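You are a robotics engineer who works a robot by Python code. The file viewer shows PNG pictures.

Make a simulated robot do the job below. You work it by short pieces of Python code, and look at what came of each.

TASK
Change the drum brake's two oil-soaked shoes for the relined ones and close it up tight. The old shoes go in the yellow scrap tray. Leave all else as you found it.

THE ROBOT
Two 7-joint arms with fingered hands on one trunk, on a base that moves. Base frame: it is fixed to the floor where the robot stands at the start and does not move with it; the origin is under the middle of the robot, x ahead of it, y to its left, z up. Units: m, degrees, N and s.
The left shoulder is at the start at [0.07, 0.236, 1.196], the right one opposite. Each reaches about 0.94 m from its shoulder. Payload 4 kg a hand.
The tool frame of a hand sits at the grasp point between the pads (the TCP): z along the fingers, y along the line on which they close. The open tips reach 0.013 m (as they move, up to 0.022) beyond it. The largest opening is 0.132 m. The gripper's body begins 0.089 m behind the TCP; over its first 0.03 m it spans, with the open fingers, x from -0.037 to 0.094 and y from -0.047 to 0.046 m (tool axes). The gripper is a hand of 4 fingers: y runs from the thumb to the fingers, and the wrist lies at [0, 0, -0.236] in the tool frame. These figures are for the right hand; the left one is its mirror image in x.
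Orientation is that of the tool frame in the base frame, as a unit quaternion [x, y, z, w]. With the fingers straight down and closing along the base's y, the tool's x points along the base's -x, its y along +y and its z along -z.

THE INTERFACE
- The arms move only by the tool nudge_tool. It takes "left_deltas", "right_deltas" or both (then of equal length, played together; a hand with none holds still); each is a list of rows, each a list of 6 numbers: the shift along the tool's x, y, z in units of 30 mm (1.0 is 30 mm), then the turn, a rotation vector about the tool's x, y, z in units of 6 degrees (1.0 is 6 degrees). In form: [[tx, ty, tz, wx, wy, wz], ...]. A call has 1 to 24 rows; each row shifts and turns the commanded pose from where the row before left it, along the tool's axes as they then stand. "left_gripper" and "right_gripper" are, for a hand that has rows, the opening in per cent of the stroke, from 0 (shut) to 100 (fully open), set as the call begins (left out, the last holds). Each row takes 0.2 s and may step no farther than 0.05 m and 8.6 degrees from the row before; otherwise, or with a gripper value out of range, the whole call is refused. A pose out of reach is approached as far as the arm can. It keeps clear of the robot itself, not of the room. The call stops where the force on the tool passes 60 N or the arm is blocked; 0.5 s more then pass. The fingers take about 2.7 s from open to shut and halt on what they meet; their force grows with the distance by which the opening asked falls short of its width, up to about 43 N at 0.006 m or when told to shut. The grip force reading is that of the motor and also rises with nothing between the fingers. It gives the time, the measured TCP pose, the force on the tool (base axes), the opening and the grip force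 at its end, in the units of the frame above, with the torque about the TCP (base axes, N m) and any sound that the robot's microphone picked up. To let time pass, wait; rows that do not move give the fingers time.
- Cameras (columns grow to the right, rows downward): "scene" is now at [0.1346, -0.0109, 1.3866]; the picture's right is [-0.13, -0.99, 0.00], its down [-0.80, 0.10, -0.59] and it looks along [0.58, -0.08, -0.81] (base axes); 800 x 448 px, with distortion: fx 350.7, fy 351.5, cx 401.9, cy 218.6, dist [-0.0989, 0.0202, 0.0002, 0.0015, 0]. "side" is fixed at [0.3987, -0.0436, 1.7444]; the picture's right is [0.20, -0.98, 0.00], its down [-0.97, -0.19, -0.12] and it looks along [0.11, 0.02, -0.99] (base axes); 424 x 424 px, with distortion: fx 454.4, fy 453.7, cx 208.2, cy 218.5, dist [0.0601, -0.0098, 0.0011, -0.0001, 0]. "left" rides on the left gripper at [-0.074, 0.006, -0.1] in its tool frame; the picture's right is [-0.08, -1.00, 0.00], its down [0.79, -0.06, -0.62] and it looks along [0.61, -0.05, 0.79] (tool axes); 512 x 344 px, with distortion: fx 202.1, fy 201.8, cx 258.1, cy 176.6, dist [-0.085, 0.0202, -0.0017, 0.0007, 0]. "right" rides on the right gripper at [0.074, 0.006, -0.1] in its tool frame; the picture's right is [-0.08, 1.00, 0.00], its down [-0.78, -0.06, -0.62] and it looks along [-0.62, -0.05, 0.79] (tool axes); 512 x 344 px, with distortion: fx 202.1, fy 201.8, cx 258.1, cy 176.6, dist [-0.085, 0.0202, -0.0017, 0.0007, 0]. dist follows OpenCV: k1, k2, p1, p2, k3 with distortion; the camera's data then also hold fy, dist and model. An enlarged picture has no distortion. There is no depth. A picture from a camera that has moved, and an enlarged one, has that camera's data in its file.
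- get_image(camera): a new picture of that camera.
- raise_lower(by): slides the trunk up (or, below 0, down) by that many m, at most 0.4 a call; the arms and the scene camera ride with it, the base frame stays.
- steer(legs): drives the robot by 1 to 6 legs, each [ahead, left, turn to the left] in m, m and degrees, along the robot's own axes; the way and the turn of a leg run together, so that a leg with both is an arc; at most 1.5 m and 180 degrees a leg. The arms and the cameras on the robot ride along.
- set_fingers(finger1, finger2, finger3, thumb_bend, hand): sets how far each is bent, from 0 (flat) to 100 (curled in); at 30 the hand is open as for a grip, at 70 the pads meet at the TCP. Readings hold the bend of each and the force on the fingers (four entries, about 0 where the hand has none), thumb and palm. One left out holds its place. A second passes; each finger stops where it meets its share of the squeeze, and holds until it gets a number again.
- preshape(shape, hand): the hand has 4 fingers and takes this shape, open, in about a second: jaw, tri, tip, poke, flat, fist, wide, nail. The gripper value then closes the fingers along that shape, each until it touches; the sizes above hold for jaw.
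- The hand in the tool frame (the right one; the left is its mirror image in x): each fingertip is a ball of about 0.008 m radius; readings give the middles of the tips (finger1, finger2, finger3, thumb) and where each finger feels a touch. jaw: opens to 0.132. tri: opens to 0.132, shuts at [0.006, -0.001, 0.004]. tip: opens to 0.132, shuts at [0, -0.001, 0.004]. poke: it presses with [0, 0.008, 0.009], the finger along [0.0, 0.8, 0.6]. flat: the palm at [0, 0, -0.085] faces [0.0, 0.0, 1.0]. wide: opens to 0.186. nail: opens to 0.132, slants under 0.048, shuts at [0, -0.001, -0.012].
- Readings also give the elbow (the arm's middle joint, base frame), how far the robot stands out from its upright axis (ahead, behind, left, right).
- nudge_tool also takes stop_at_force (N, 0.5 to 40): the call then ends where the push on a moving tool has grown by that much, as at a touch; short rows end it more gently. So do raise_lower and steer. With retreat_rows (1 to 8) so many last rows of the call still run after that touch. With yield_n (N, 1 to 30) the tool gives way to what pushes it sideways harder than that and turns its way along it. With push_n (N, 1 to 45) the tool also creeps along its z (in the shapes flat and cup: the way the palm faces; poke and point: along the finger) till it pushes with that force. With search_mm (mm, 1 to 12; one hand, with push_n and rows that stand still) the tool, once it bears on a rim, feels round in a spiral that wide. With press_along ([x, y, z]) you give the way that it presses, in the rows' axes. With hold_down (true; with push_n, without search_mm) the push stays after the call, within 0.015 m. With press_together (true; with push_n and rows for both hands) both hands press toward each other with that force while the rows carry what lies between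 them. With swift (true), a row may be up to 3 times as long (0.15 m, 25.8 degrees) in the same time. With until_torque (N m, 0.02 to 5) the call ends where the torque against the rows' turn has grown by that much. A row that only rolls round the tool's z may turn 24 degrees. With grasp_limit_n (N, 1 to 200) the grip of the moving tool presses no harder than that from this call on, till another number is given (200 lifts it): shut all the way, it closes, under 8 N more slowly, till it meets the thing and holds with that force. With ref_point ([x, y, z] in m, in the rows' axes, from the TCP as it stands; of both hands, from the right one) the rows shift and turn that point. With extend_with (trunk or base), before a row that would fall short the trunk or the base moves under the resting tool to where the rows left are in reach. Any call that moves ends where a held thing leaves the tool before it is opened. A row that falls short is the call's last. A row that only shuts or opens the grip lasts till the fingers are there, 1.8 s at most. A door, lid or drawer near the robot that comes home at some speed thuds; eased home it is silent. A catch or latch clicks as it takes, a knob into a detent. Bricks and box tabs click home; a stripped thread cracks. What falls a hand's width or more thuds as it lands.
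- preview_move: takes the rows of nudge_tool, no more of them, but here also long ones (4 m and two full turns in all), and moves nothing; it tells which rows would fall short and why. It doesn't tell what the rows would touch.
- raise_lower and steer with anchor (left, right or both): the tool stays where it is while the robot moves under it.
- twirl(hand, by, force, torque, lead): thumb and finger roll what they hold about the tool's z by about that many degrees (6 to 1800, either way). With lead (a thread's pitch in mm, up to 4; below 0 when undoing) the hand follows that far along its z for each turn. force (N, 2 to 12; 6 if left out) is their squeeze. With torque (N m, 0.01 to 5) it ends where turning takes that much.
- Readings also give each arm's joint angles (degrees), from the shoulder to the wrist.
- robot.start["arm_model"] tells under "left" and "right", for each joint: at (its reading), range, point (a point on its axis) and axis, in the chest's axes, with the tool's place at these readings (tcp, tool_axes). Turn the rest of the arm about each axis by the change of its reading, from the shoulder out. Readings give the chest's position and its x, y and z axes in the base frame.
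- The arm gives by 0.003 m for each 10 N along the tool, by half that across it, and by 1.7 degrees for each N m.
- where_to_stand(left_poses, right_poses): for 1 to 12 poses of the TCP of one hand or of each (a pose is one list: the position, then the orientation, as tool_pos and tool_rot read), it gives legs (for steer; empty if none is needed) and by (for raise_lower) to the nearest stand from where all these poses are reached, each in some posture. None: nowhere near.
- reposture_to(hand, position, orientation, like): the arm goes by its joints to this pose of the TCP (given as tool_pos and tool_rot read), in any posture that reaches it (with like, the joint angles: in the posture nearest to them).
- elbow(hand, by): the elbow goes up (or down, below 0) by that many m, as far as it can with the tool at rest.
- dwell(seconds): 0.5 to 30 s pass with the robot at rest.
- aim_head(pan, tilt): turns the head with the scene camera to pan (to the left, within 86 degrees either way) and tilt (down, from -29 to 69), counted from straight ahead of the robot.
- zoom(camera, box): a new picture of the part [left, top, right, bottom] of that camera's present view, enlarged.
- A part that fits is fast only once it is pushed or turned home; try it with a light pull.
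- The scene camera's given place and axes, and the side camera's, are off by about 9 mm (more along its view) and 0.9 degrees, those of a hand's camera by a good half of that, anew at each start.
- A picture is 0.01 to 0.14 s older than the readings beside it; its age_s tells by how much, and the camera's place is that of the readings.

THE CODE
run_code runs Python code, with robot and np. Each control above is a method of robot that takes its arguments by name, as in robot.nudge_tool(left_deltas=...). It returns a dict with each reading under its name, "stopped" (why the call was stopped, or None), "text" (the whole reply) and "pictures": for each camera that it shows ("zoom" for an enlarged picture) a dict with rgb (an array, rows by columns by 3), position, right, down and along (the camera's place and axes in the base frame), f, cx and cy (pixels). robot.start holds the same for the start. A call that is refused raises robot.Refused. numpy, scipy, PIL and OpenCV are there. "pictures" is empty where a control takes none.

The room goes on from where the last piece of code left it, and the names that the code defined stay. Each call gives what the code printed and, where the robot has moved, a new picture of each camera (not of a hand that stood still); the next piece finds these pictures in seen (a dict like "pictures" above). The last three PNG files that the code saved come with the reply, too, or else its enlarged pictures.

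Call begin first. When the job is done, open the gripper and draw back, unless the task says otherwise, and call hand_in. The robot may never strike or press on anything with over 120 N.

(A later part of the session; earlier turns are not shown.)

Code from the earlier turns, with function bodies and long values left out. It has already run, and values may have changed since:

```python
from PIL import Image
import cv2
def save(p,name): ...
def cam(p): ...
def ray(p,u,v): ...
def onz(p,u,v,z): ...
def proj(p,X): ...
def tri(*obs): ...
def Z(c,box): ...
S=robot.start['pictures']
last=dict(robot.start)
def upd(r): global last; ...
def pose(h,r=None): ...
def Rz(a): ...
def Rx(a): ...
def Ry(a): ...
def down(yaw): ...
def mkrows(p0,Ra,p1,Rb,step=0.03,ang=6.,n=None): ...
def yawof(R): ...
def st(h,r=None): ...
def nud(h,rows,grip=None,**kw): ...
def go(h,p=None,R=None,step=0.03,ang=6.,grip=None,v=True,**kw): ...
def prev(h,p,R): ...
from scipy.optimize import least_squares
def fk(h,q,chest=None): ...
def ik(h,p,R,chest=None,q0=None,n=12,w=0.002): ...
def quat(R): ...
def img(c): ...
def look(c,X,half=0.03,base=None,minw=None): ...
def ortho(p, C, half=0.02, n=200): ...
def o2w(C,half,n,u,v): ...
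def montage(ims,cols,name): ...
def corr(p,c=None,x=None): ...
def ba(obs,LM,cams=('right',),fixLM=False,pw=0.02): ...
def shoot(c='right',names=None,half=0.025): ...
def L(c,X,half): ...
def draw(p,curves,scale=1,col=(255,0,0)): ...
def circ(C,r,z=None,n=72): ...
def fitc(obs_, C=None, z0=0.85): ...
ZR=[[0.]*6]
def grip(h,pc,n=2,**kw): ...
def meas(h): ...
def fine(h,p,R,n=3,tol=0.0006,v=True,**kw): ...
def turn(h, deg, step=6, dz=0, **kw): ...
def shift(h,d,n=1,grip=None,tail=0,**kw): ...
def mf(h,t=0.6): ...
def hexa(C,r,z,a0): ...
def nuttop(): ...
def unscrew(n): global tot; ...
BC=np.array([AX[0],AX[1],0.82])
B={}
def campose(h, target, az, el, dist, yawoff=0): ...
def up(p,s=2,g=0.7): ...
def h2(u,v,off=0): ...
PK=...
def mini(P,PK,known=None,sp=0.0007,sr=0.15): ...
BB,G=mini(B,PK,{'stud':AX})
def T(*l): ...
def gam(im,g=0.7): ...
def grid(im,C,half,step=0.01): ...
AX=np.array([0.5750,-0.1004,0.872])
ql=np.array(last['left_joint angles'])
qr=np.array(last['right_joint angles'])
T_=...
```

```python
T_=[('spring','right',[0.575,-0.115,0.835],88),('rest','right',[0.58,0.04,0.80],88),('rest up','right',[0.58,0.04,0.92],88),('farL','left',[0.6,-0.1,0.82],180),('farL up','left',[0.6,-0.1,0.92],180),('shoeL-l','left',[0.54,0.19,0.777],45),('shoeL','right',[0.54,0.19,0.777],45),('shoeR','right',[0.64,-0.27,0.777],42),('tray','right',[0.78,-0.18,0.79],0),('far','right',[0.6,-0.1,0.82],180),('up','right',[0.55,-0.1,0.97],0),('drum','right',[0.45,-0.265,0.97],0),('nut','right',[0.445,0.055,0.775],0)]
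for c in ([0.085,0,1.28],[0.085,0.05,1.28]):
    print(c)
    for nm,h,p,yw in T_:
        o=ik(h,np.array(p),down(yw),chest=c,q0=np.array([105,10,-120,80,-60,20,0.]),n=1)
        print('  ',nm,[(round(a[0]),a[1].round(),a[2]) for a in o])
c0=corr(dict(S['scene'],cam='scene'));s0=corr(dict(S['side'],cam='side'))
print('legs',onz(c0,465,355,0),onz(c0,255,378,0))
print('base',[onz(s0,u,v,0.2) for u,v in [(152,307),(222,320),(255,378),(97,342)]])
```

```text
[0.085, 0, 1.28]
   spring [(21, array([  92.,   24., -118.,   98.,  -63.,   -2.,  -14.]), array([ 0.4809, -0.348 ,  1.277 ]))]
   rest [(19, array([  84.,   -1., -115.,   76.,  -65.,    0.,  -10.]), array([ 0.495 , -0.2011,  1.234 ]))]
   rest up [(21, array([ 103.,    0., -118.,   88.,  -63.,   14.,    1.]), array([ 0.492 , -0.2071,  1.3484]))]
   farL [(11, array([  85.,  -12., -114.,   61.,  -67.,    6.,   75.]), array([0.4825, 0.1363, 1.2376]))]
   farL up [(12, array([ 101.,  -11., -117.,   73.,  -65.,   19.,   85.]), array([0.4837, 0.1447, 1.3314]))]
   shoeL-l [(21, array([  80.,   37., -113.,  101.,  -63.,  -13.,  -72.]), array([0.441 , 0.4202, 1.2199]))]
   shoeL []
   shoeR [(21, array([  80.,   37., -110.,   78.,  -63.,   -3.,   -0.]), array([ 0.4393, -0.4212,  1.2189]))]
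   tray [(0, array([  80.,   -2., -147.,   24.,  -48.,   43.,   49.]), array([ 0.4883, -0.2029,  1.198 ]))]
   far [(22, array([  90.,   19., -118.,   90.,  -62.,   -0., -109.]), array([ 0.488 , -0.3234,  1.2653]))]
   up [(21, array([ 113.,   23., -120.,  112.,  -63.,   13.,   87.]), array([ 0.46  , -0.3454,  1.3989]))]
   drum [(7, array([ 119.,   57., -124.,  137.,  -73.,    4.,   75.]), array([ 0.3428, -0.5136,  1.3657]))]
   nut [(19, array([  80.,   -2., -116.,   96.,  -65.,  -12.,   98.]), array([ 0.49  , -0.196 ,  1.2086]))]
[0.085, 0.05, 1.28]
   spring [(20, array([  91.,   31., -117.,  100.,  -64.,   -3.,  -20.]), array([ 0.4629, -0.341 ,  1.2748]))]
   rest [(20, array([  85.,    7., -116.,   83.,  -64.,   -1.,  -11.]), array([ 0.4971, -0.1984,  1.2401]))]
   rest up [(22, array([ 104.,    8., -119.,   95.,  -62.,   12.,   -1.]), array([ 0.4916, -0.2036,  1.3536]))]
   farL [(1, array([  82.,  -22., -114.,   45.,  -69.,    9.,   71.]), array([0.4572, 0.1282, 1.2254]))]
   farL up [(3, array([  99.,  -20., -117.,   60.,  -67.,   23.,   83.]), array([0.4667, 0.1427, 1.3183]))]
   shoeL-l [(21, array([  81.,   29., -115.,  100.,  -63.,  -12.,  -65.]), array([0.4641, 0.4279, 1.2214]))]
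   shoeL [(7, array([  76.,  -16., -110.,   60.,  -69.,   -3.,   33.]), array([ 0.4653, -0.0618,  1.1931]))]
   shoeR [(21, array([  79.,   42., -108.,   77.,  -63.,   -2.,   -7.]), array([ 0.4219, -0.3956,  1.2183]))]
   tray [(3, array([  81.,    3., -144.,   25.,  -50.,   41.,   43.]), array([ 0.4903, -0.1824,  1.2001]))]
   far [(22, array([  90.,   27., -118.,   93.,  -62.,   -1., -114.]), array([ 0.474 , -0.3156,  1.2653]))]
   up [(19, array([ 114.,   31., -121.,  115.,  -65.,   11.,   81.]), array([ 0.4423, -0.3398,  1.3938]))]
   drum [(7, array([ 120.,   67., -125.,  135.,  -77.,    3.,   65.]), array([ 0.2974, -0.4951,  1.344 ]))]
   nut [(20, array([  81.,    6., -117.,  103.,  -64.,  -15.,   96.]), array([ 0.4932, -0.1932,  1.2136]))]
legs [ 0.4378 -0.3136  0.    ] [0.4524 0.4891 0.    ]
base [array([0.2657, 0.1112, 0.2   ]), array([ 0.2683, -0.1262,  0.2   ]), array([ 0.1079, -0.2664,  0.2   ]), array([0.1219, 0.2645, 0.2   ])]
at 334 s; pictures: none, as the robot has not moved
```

```python
r=upd(robot.steer(legs=[[0.08,0.01,0]])); print(r['stopped'],r['robot x, y, heading'],r['chest position'])
r=upd(robot.raise_lower(by=-0.03)); print(r['chest position']); st('right'); st('left')
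PHI=-1.7
def bk(x,y,z): # brake frame (mm, mm, m) -> base
    v=Rz(PHI)@np.array([x,y,0])*1e-3; return np.array([AX[0]+v[0],AX[1]+v[1],z])
go('right',bk(0,-13,0.93),down(90+PHI)); go('right',bk(0,-13,0.92),down(90+PHI))
z=L('right',BC,0.06)
marks=[circ(G['pegF'],0.004),circ(G['pegN'],0.004),circ(G['pinF'],0.002),circ(G['pinN'],0.002),circ(AX,0.005)]
Image.fromarray(gam(draw(z,marks,2))).save('a.png')
```

```text
None [0.0806, 0.0112, -0.1] [0.0857, 0.0105, 1.3086]
[0.0831, 0.01, 1.2813]
right p [ 0.5782 -0.3534  0.97  ] yaw 59.7 z [-0.0037  0.0025 -1.    ] F [0.0, 0.2, -0.7] M [0.0, -0.03, 0.0] gap 0.1313 gf 0.1 stop None
left p [0.5463 0.3087 1.0466] yaw 150.1 z [ 0. -0. -1.] F [-0.7, 0.2, -0.2] M [0.01, -0.01, -0.01] gap 0.1321 gf 0.0 stop None
right p [ 0.5758 -0.1113  0.9298] yaw 88.2 z [ 0.0042 -0.0015 -1.    ] F [0.8, -0.4, 1.4] M [0.02, 0.0, -0.01] gap 0.1313 gf 0.0 stop None
right p [ 0.5735 -0.1149  0.9208] yaw 88.5 z [-0.0043 -0.0014 -1.    ] F [0.1, 0.0, 0.2] M [-0.02, 0.03, 0.0] gap 0.1313 gf 0.1 stop None
at 339 s; pictures: scene, right, left, side, a.png
```

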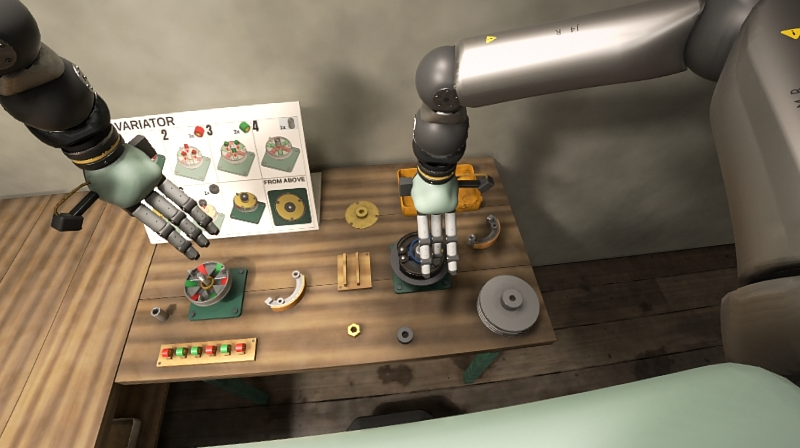

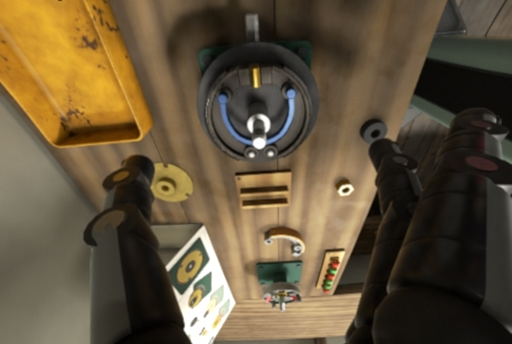

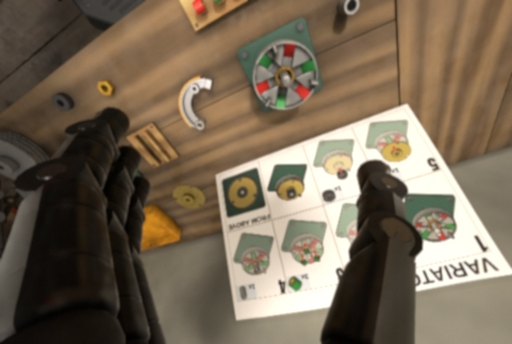

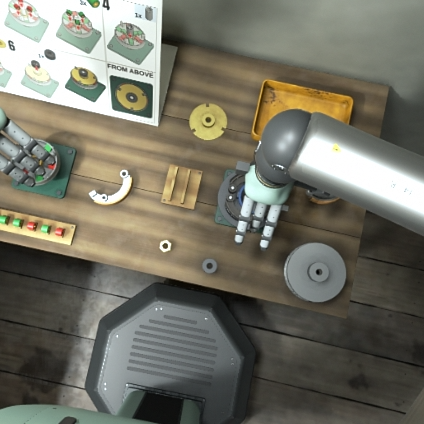

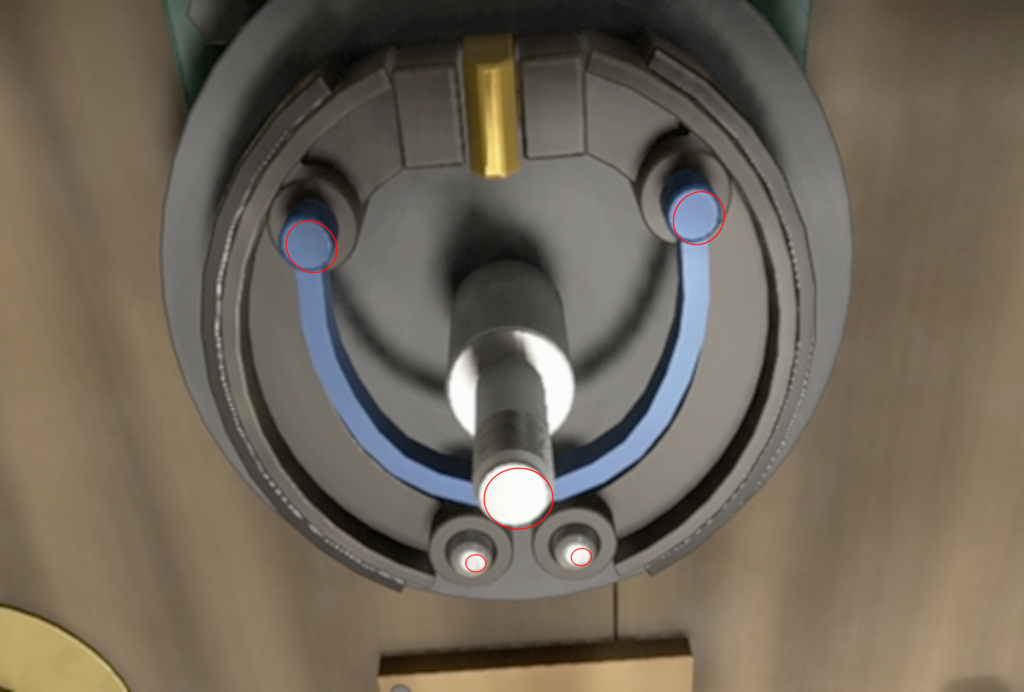

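```python
grip('right',57,2); print(last['right_finger_gap'],last['right_fingertips'])
YS=90+PHI
go('right',bk(-0.8,-11.5,0.86),down(YS),step=0.015)
go('right',bk(-0.8,-11.5,0.845),down(YS),step=0.008)
z=L('right',BC,0.05);Image.fromarray(gam(draw(z,marks,2))).save('a.png')
r=shift('right',[0,0,-0.014],n=10,stop_at_force=2.5); st('right'); print(mf('right'),last['right_finger forces'])
z=L('right',BC,0.05);Image.fromarray(gam(draw(z,marks,2))).save('b.png')
```

```text
0.0748 [[0.0234, 0.1008, -0.0102], [0.0, 0.0456, 0.0051], [-0.0227, 0.1028, -0.0123], [-0.0009, -0.0469, 0.0027]]
right p [ 0.5751 -0.1088  0.8582] yaw 88.1 z [-0.     -0.0028 -1.    ] F [-0.4, -0.7, 1.3] M [-0.01, -0.01, -0.01] gap 0.0755 gf 0.0 stop None
right p [ 0.5732 -0.113   0.845 ] yaw 88.1 z [ 0.      0.0028 -1.    ] F [0.8, 0.1, -0.8] M [-0.01, 0.01, -0.01] gap 0.0755 gf 0.1 stop None
right p [ 0.5739 -0.1135  0.8376] yaw 88.1 z [-0.0013  0.0043 -1.    ] F [0.5, 0.0, 1.8] M [0.01, 0.08, -0.03] gap 0.076 gf 0.0 stop stopped in row 6 (right hand): the force on the tool changed by as much as was asked; the commanded pose now lies on the row's line, as far along as the tool got
[-0.48  0.32  2.39] [0.0, 2.2, 0.1, 0.0, 0.0, 0.1]
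at 346 s; pictures: scene, right, side, a.png, b.png
```

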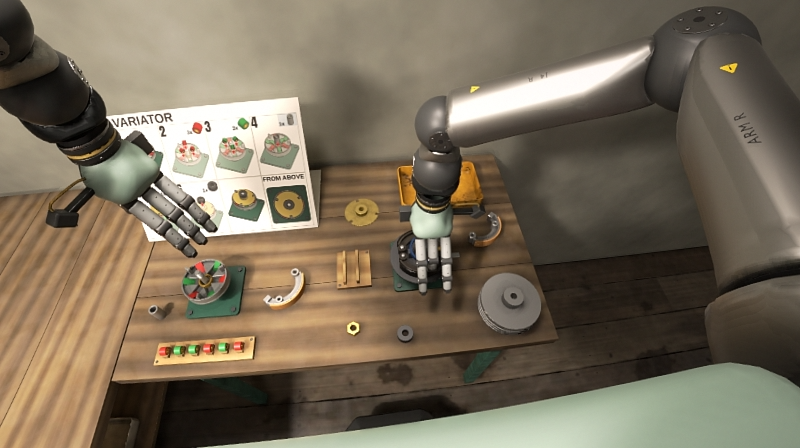

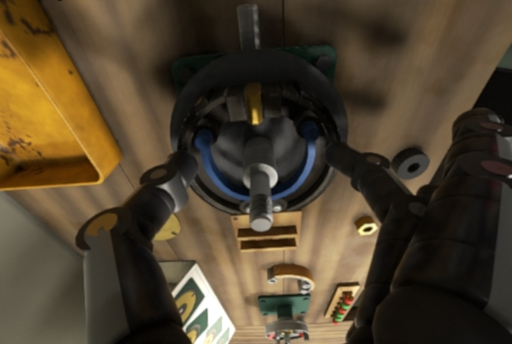

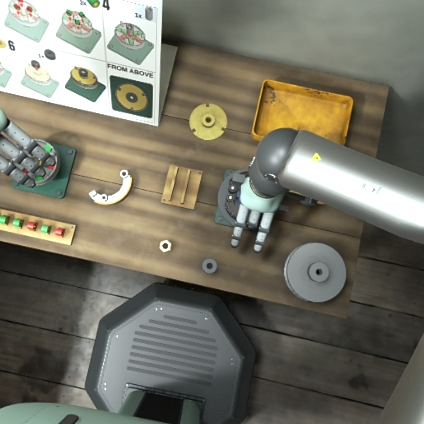

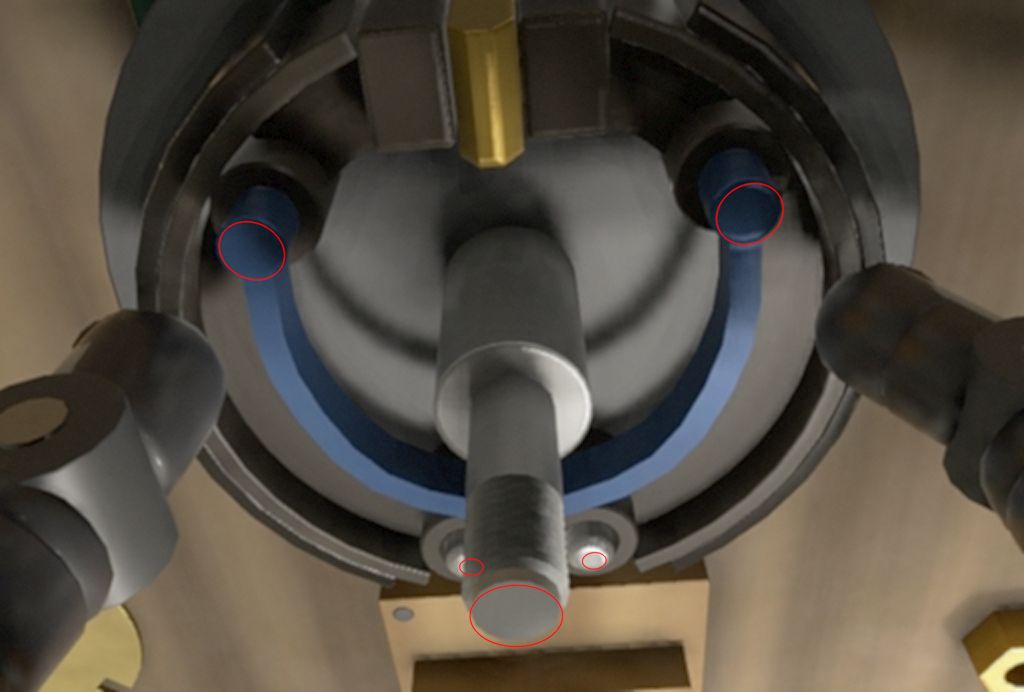

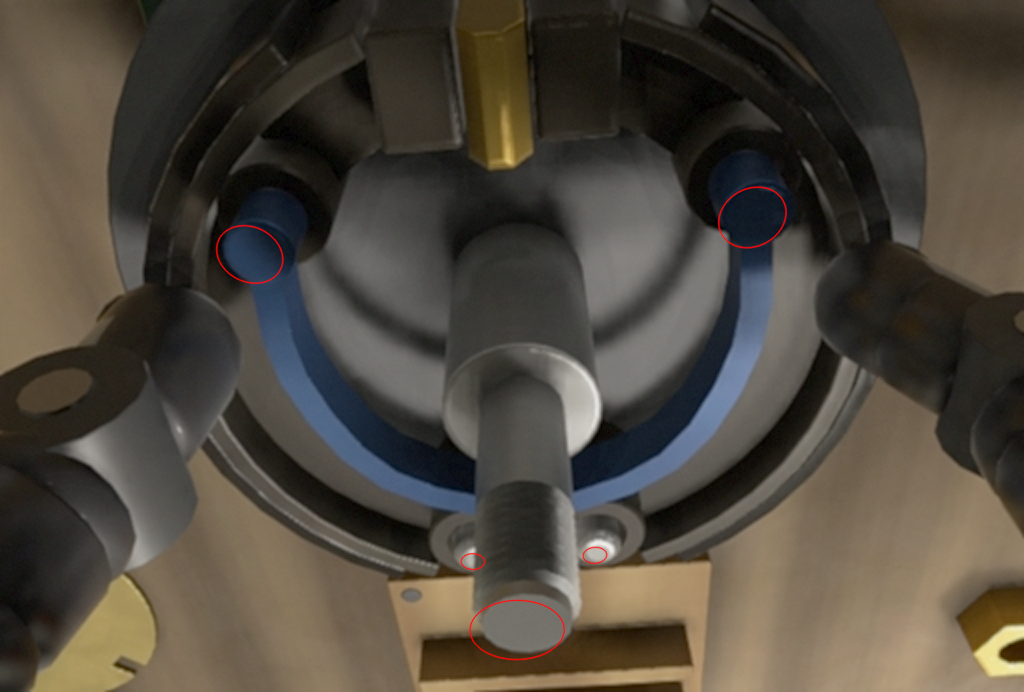

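```python
r=nud('right',ZR*6,52,push_n=3,grasp_limit_n=10); st('right'); print(last['right_fingertips'],last['right_finger forces'])
z=L('right',BC,0.05);Image.fromarray(gam(draw(z,marks,2))).save('a.png')
print(r['text'][-900:])
```

```text
right p [ 0.5755 -0.1123  0.8369] yaw 88.6 z [ 0.0029  0.0028 -1.    ] F [-0.2, 0.0, 4.5] M [-0.01, -0.11, -0.04] gap 0.0691 gf 0.1 stop None
[[0.0237, 0.1029, -0.0128], [0.0007, 0.0419, 0.0055], [-0.023, 0.1017, -0.0118], [0.0005, -0.0434, 0.004]] [0.0, 1.8, 0.0, 0.1, 3.3, 0.0]
force: [-0.2, 0.0, 4.5]
right_mean force: [0.36, 0.1, 1.97]
right_moment: [-0.01, -0.11, -0.04]
right_finger_gap: 0.0691
right_grip_force: 0.1
right_shape: tip
right_bend: [0.0, 49.0, 2.0, 49.0]
right_finger forces: [0.0, 1.8, 0.0, 0.1, 3.3, 0.0]
right_fingertips: [[0.0237, 0.1029, -0.0128], [0.0007, 0.0419, 0.0055], [-0.023, 0.1017, -0.0118], [0.0005, -0.0434, 0.004]]
right_touch: [-, [0.0051, 0.0447, 0.0131], -, [-0.0024, -0.0498, 0.0131]]
right_joint angles: [96.0, 24.1, -121.1, 100.9, -60.5, -0.1, -13.3]
right_elbow: [0.4785, -0.3445, 1.2893]
right joints allow a turn about the tool's z of: [190.0, -170.0]
trunk travel left (down, up): [-0.751, 0.189]
robot x, y, heading: [0.0803, 0.0111, -0.1]
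stands out: [0.571, 0.288, 0.58, 0.429]
chest position: [0.0828, 0.01, 1.2723]
chest axes: [[1.0, -0.0001, -0.0034], [0.0001, 1.0, -0.0009], [0.0034, 0.0009, 1.0]]
head pan, tilt: [-7.4, 53.9]
at 348 s; pictures: scene, right, side, a.png
```

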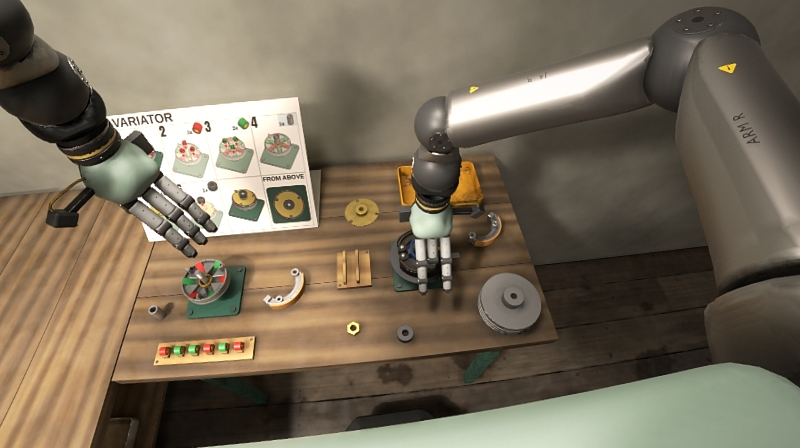

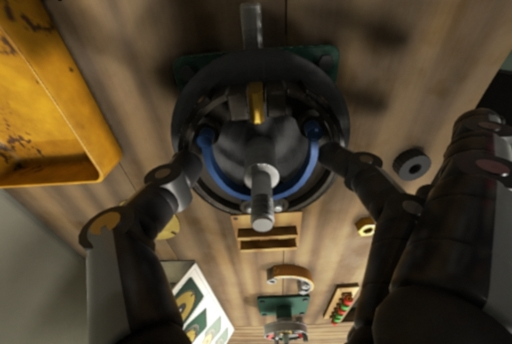

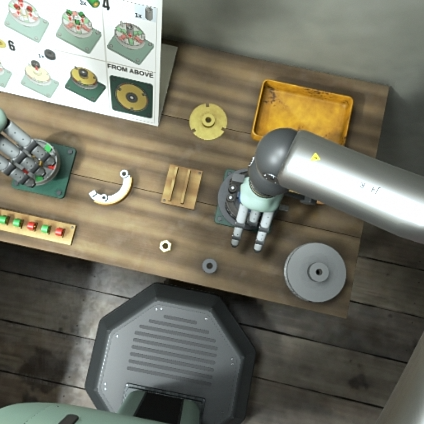

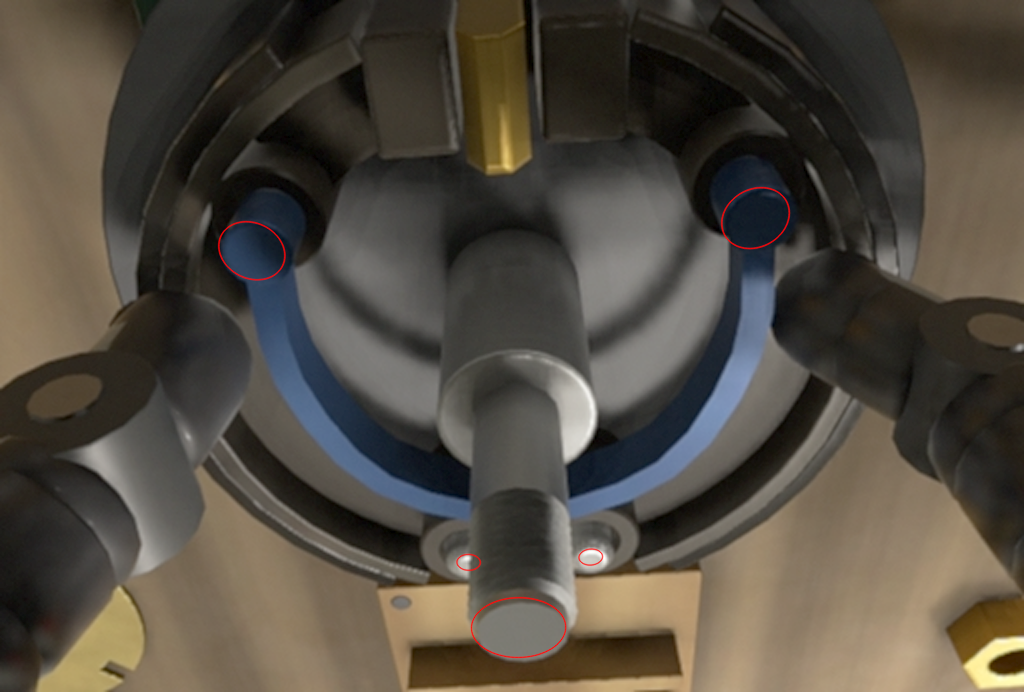

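```python
r=nud('right',ZR*8,42,push_n=4,grasp_limit_n=10); st('right'); print(last['right_fingertips'],last['right_finger forces'],last['right_touch'])
r=meas('right'); st('right'); print(last['right_fingertips'],last['right_finger forces'],last['right_touch'])
z=L('right',BC,0.05);Image.fromarray(gam(draw(z,marks,2))).save('a.png')
```

```text
right p [ 0.5757 -0.1122  0.8366] yaw 88.7 z [ 0.0071  0.0013 -1.    ] F [0.5, -0.2, 3.5] M [0.01, -0.18, 0.0] gap 0.0615 gf 9.6 stop None
[[0.0226, 0.0861, 0.0003], [0.0001, 0.0384, 0.0055], [-0.0225, 0.0796, 0.0036], [0.0, -0.0405, 0.0031]] [0.1, 9.6, 0.0, 0.0, 12.4, 0.0] [None, [0.0013, 0.0326, 0.0054], None, [0.001, -0.0372, 0.0065]]
right p [ 0.5757 -0.1122  0.8366] yaw 88.7 z [ 0.0071  0.0013 -1.    ] F [0.9, -0.5, 3.8] M [-0.01, -0.14, 0.01] gap 0.0615 gf 10.1 stop None
[[0.0226, 0.0861, 0.0003], [0.0001, 0.0384, 0.0055], [-0.0226, 0.0789, 0.003], [0.0, -0.0405, 0.0031]] [0.1, 9.6, 0.1, 0.0, 12.3, 0.0] [None, [0.0014, 0.0325, 0.0043], None, [0.0012, -0.0374, 0.0065]]
at 351 s; pictures: scene, right, side, a.png
```

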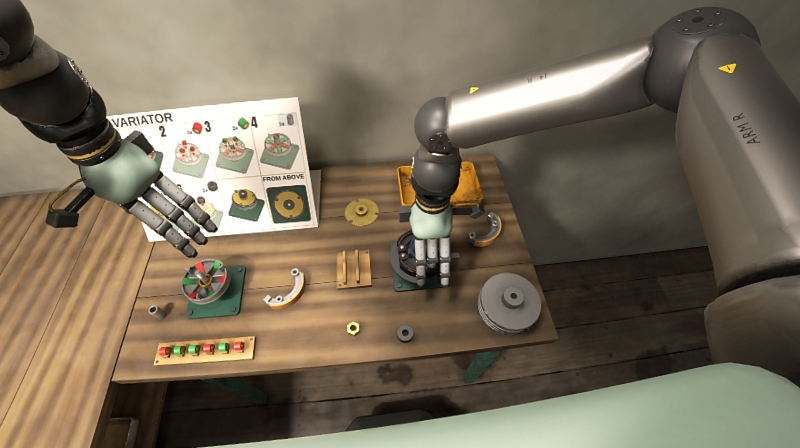

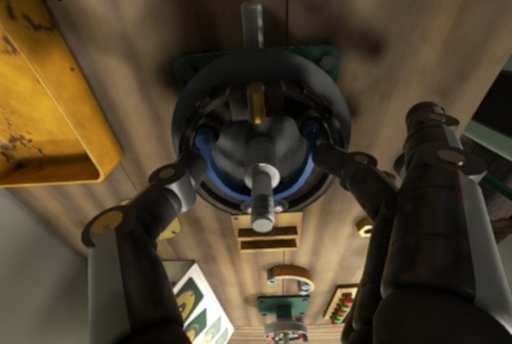

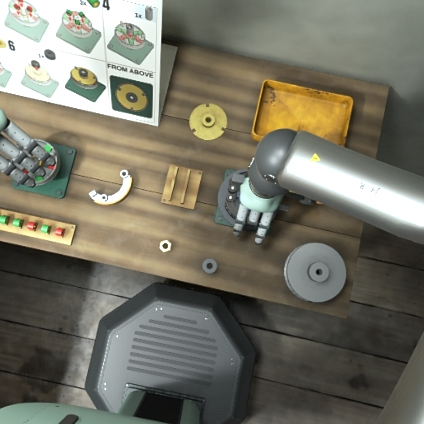

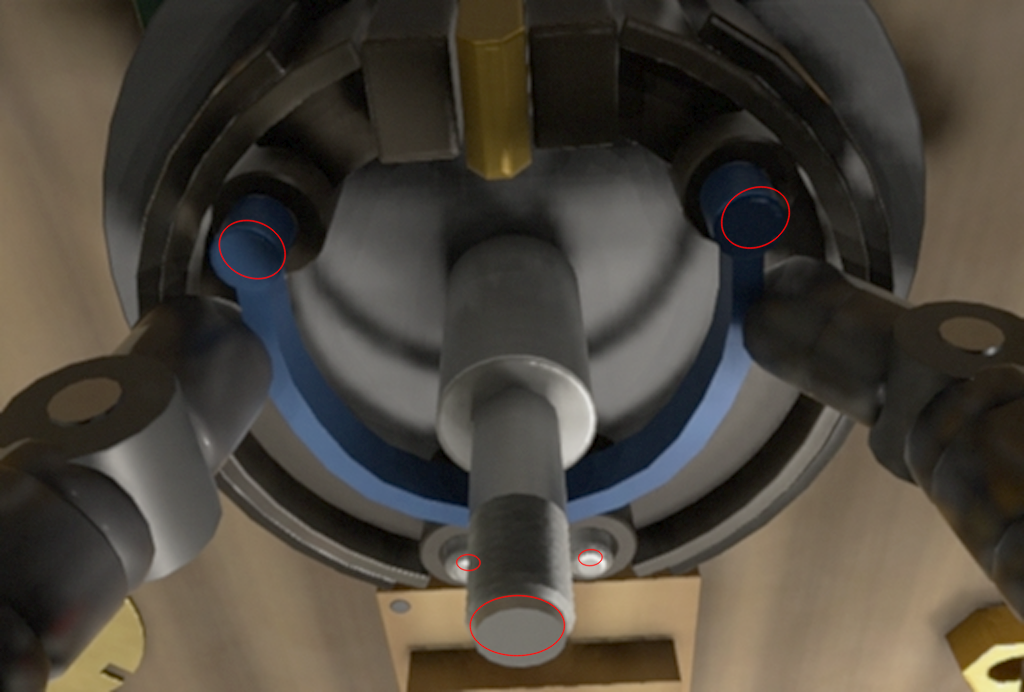

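```python
def fi(h):
    print('  tips',last[h+'_fingertips'][1::2],'ff',last[h+'_finger forces'],'touch',[t for t in last.get(h+'_touch',[]) or [] if t])
for i in range(3):
    r=shift('right',[0,0,0.002],n=2); f=mf('right'); st('right'); print(f); fi('right')
    if f[2]<-6: break
z=L('right',BC,0.05);Image.fromarray(gam(draw(z,marks,2))).save('a.png')
```

```text
right p [ 0.5748 -0.1122  0.8367] yaw 88.5 z [ 0.0057  0.0028 -1.    ] F [1.2, 0.2, 2.2] M [-0.02, -0.14, 0.0] gap 0.0615 gf 10.1 stop None
[ 0.82 -0.18  2.74]
  tips [[0.0001, 0.0384, 0.0055], [0.0, -0.0405, 0.0031]] ff [0.0, 9.2, 0.0, 0.1, 11.8, 0.0] touch [[0.0015, 0.0322, 0.0052], [0.0007, -0.0367, 0.0057]]
right p [ 0.573  -0.1123  0.8384] yaw 88.5 z [ 0.0015  0.0042 -1.    ] F [-0.9, 0.1, -0.4] M [0.02, 0.0, -0.01] gap 0.0615 gf 9.6 stop None
[ 0.08  0.29 -0.3 ]
  tips [[0.0001, 0.0384, 0.0055], [0.0, -0.0405, 0.0031]] ff [0.0, 9.4, 0.0, 0.0, 9.4, 0.0] touch [[0.0011, 0.0327, 0.0054], [0.001, -0.0344, 0.0036]]
right p [ 0.5736 -0.1116  0.8419] yaw 88.5 z [ 0.0015  0.0042 -1.    ] F [-0.2, -0.8, 0.1] M [0.02, -0.02, -0.01] gap 0.0615 gf 9.7 stop None
[-0.19 -0.31 -0.64]
  tips [[0.0001, 0.0384, 0.0055], [0.0, -0.0405, 0.0031]] ff [0.0, 9.4, 0.1, 0.1, 9.2, 0.0] touch [[0.0008, 0.0334, 0.0056], [0.0011, -0.0337, 0.0042]]
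at 354 s; pictures: scene, right, side, a.png
```

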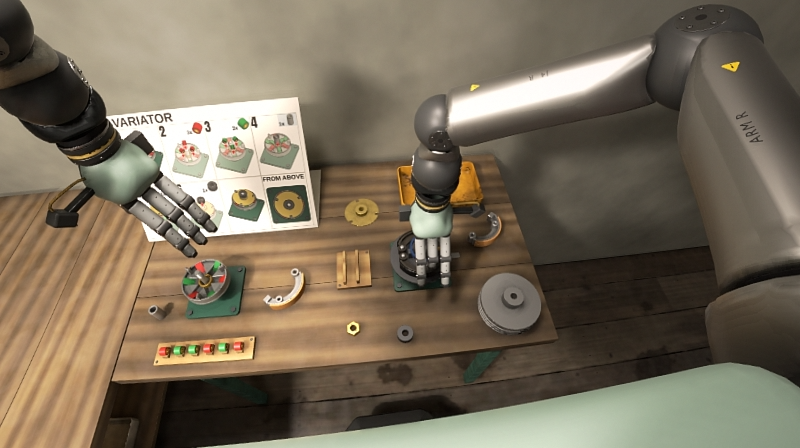

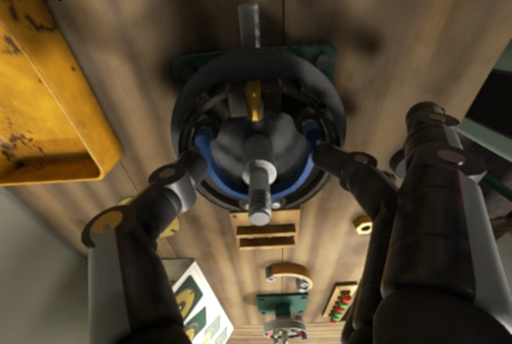

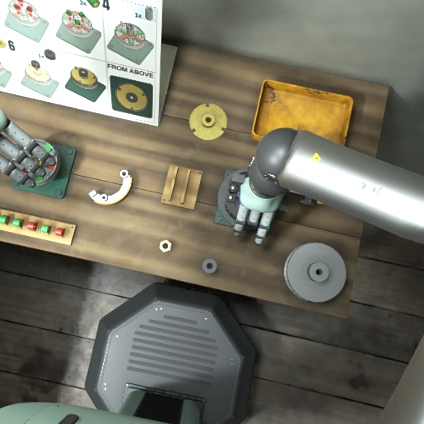

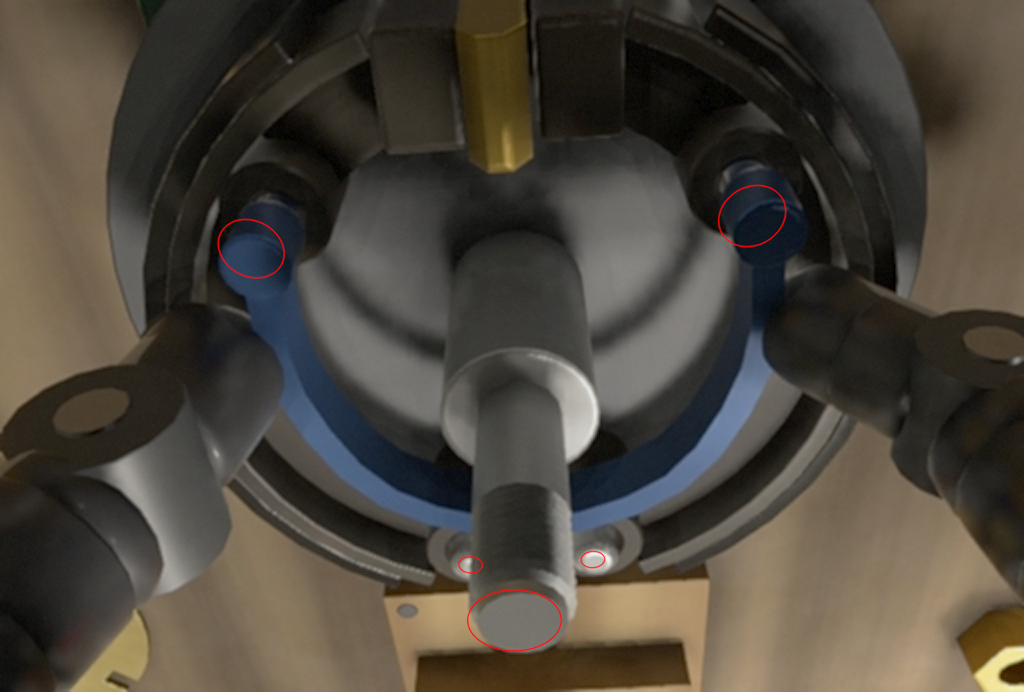

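```python
r=shift('right',[0,0,0.016],n=8,stop_at_force=4); st('right'); fi('right')
z=L('right',BC+[0,0,0.02],0.05);Image.fromarray(gam(draw(z,[],2))).save('a.png')
assert not r['stopped']
r=shift('right',[0,0,0.055],n=10,stop_at_force=4); st('right'); fi('right')
z=L('right',pose('right')[0],0.04);Image.fromarray(gam(draw(z,[],2))).save('b.png'); ZSP=z; ZSPpose=pose('right')
RC=np.array([0.579,0.046,0.785])
zr1=L('side',RC,0.05); zr2=L('scene',RC,0.05)
montage([zr1['rgb'],zr2['rgb']],2,'c.png')
```

```text
right p [ 0.5748 -0.113   0.8562] yaw 88.5 z [ 0.0015  0.0042 -1.    ] F [-0.7, -0.2, -0.8] M [0.01, -0.03, 0.01] gap 0.0614 gf 10.1 stop None
  tips [[0.0001, 0.0384, 0.0055], [0.0, -0.0405, 0.0031]] ff [0.0, 9.4, 0.1, 0.0, 9.2, 0.0] touch [[0.001, 0.0335, 0.0048], [0.0003, -0.0339, 0.004]]
right p [ 0.5736 -0.1133  0.9116] yaw 88.5 z [ 0.0015  0.0042 -1.    ] F [0.0, 0.2, 0.6] M [0.01, 0.01, -0.02] gap 0.0614 gf 10.0 stop None
  tips [[0.0001, 0.0384, 0.0055], [0.0, -0.0405, 0.0031]] ff [0.1, 9.4, 0.1, 0.0, 9.1, 0.1] touch [[0.001, 0.0331, 0.0046], [0.001, -0.0338, 0.0045]]
at 359 s; pictures: scene, right, side, a.png, b.png, c.png
```

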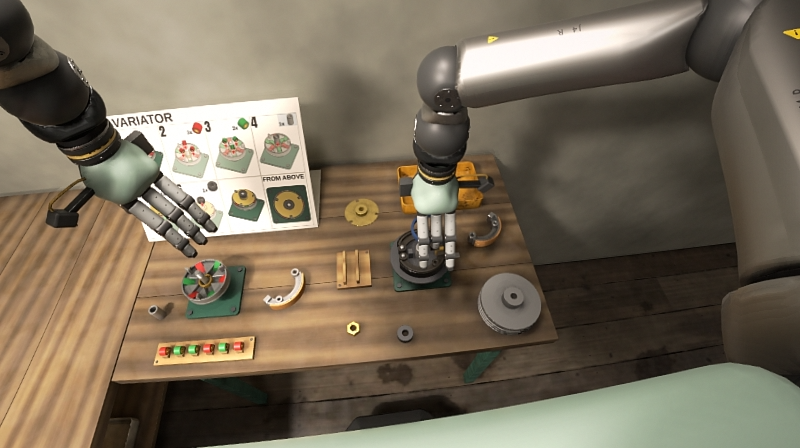

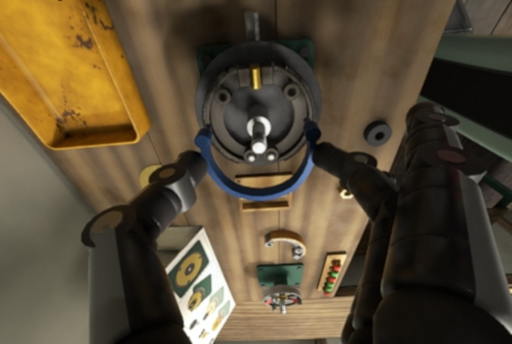

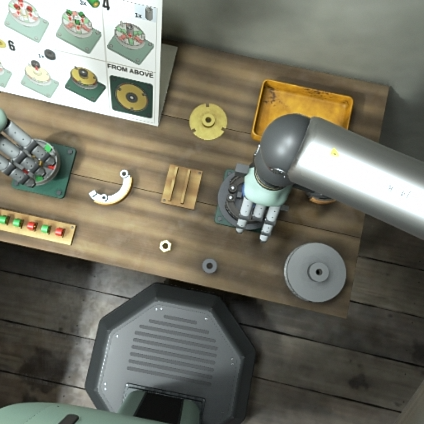

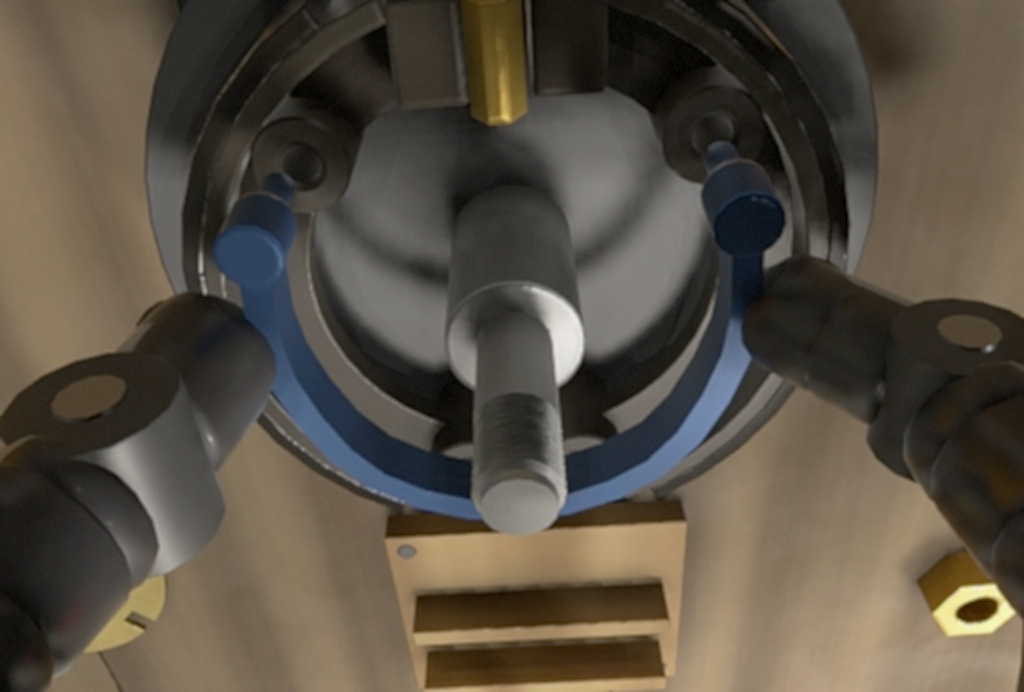

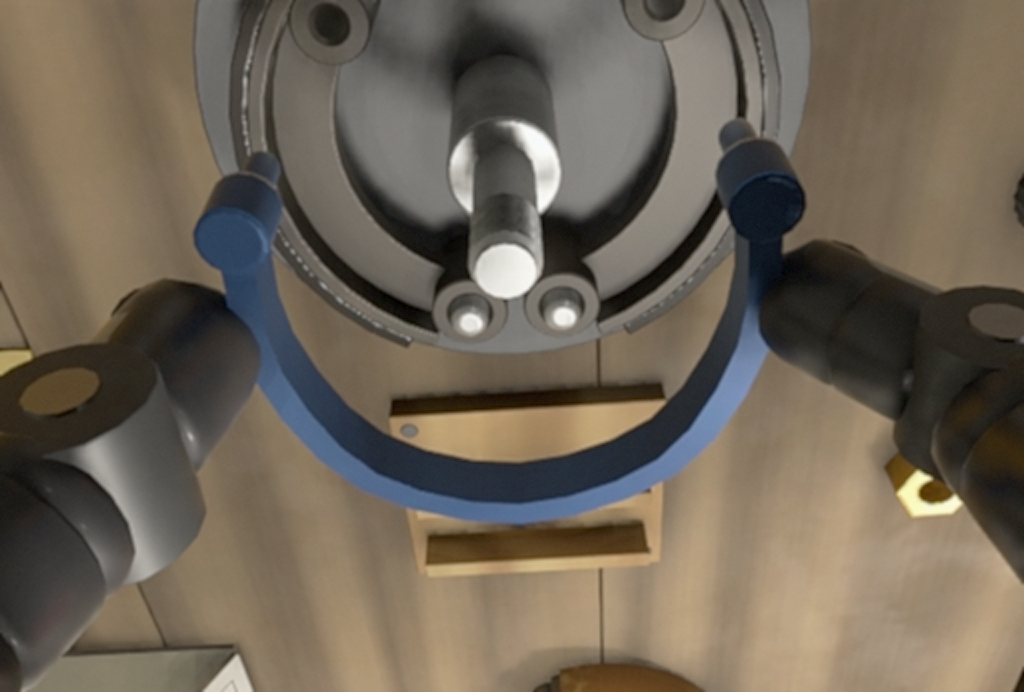

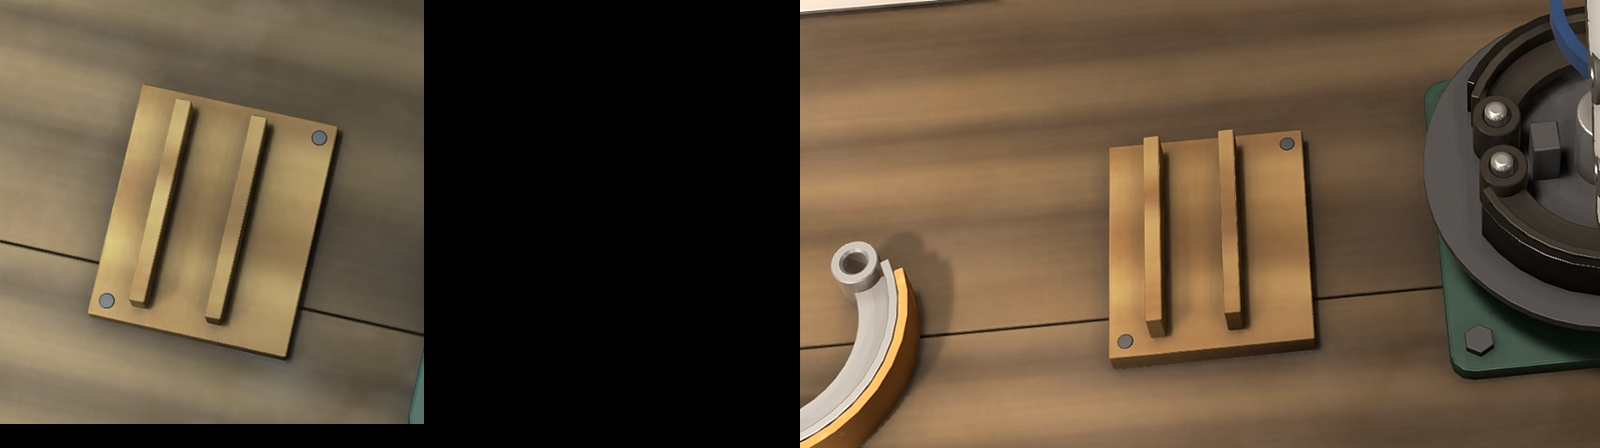

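```python
go('right',[0.578,0.035,0.912],down(YS),step=0.015); go('right',[0.578,0.035,0.86],down(YS),step=0.012)
zr3=L('right',RC,0.05); Image.fromarray(draw(zr3,[],2)).save('a.png')
for nm,a,b in [('Lfar',(183,100),(351,138)),('Lnear',(138,302),(355,320)),('Rfar',(259,118),(426,131)),('Rnear',(214,318),(433,313)),('s1',(107,300),(325,341)),('s2',(319,138),(487,144))]:
    print(nm,tri((zr1,*a),(zr2,*b)))
```

```text
right p [0.5771 0.0351 0.913 ] yaw 88.1 z [ 0.0014  0.0014 -1.    ] F [0.6, 0.6, -0.6] M [0.0, 0.02, -0.04] gap 0.0614 gf 10.0 stop None
right p [0.5785 0.0362 0.8596] yaw 88.7 z [-0.0043 -0.0014 -1.    ] F [-0.4, -0.4, -0.9] M [-0.01, 0.01, -0.03] gap 0.0614 gf 10.1 stop None
Lfar (array([0.6177, 0.0645, 0.7831]), [0.0002, 0.0002])
Lnear (array([0.5415, 0.0655, 0.7851]), [0.0002, 0.0002])
Rfar (array([0.6162, 0.0361, 0.7845]), [0.0001, 0.0001])
Rnear (array([0.5414, 0.0379, 0.7835]), [0.0003, 0.0003])
s1 (array([0.5425, 0.0784, 0.7692]), [0.0001, 0.0001])
s2 (array([0.6167, 0.0142, 0.769 ]), [0.0001, 0.0001])
at 363 s; pictures: scene, right, side, a.png
```

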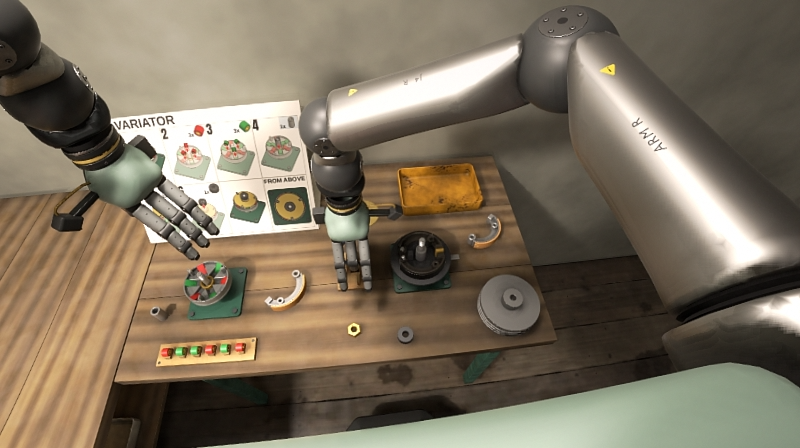

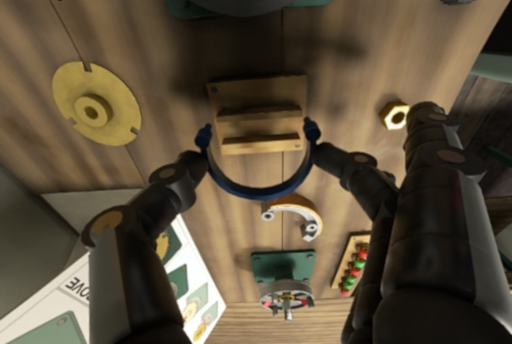

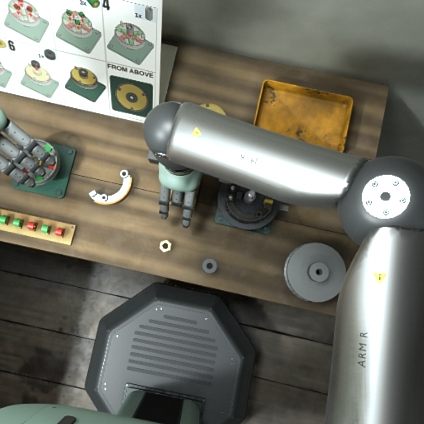

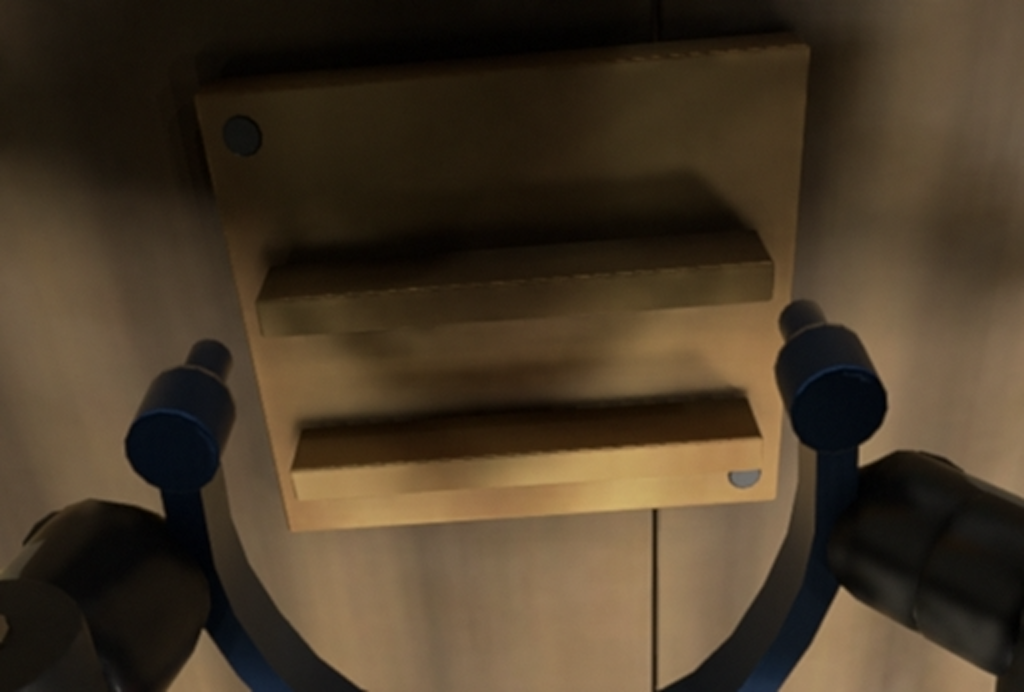

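```python
go('right',[0.5785,0.0428,0.812],down(YS+0.7),step=0.01)
z=L('right',RC,0.05); Image.fromarray(gam(draw(z,[],2))).save('a.png')
r=shift('right',[0,0,-0.018],n=14,stop_at_force=2); st('right'); fi('right'); print(mf('right'))
z=L('right',RC,0.05); Image.fromarray(gam(draw(z,[],2))).save('b.png')
```

```text
right p [0.579  0.0411 0.8113] yaw 88.5 z [-0.0014 -0.0014 -1.    ] F [-0.5, 0.0, -0.8] M [0.01, -0.02, 0.03] gap 0.0614 gf 9.9 stop None
right p [0.5796 0.042  0.7987] yaw 88.5 z [-0.0028  0.     -1.    ] F [-0.2, -0.3, 0.6] M [0.02, -0.03, -0.03] gap 0.0615 gf 10.2 stop stopped in row 13 (right hand): the force on the tool changed by as much as was asked; the commanded pose now lies on the row's line, as far along as the tool got
  tips [[0.0001, 0.0384, 0.0055], [0.0, -0.0405, 0.0031]] ff [0.1, 9.9, 0.0, 0.0, 9.8, 0.0] touch [[0.0005, 0.0326, 0.0045], [0.0007, -0.0337, 0.004]]
[-0.11  0.07  1.22]
at 368 s; pictures: scene, right, side, a.png, b.png
```

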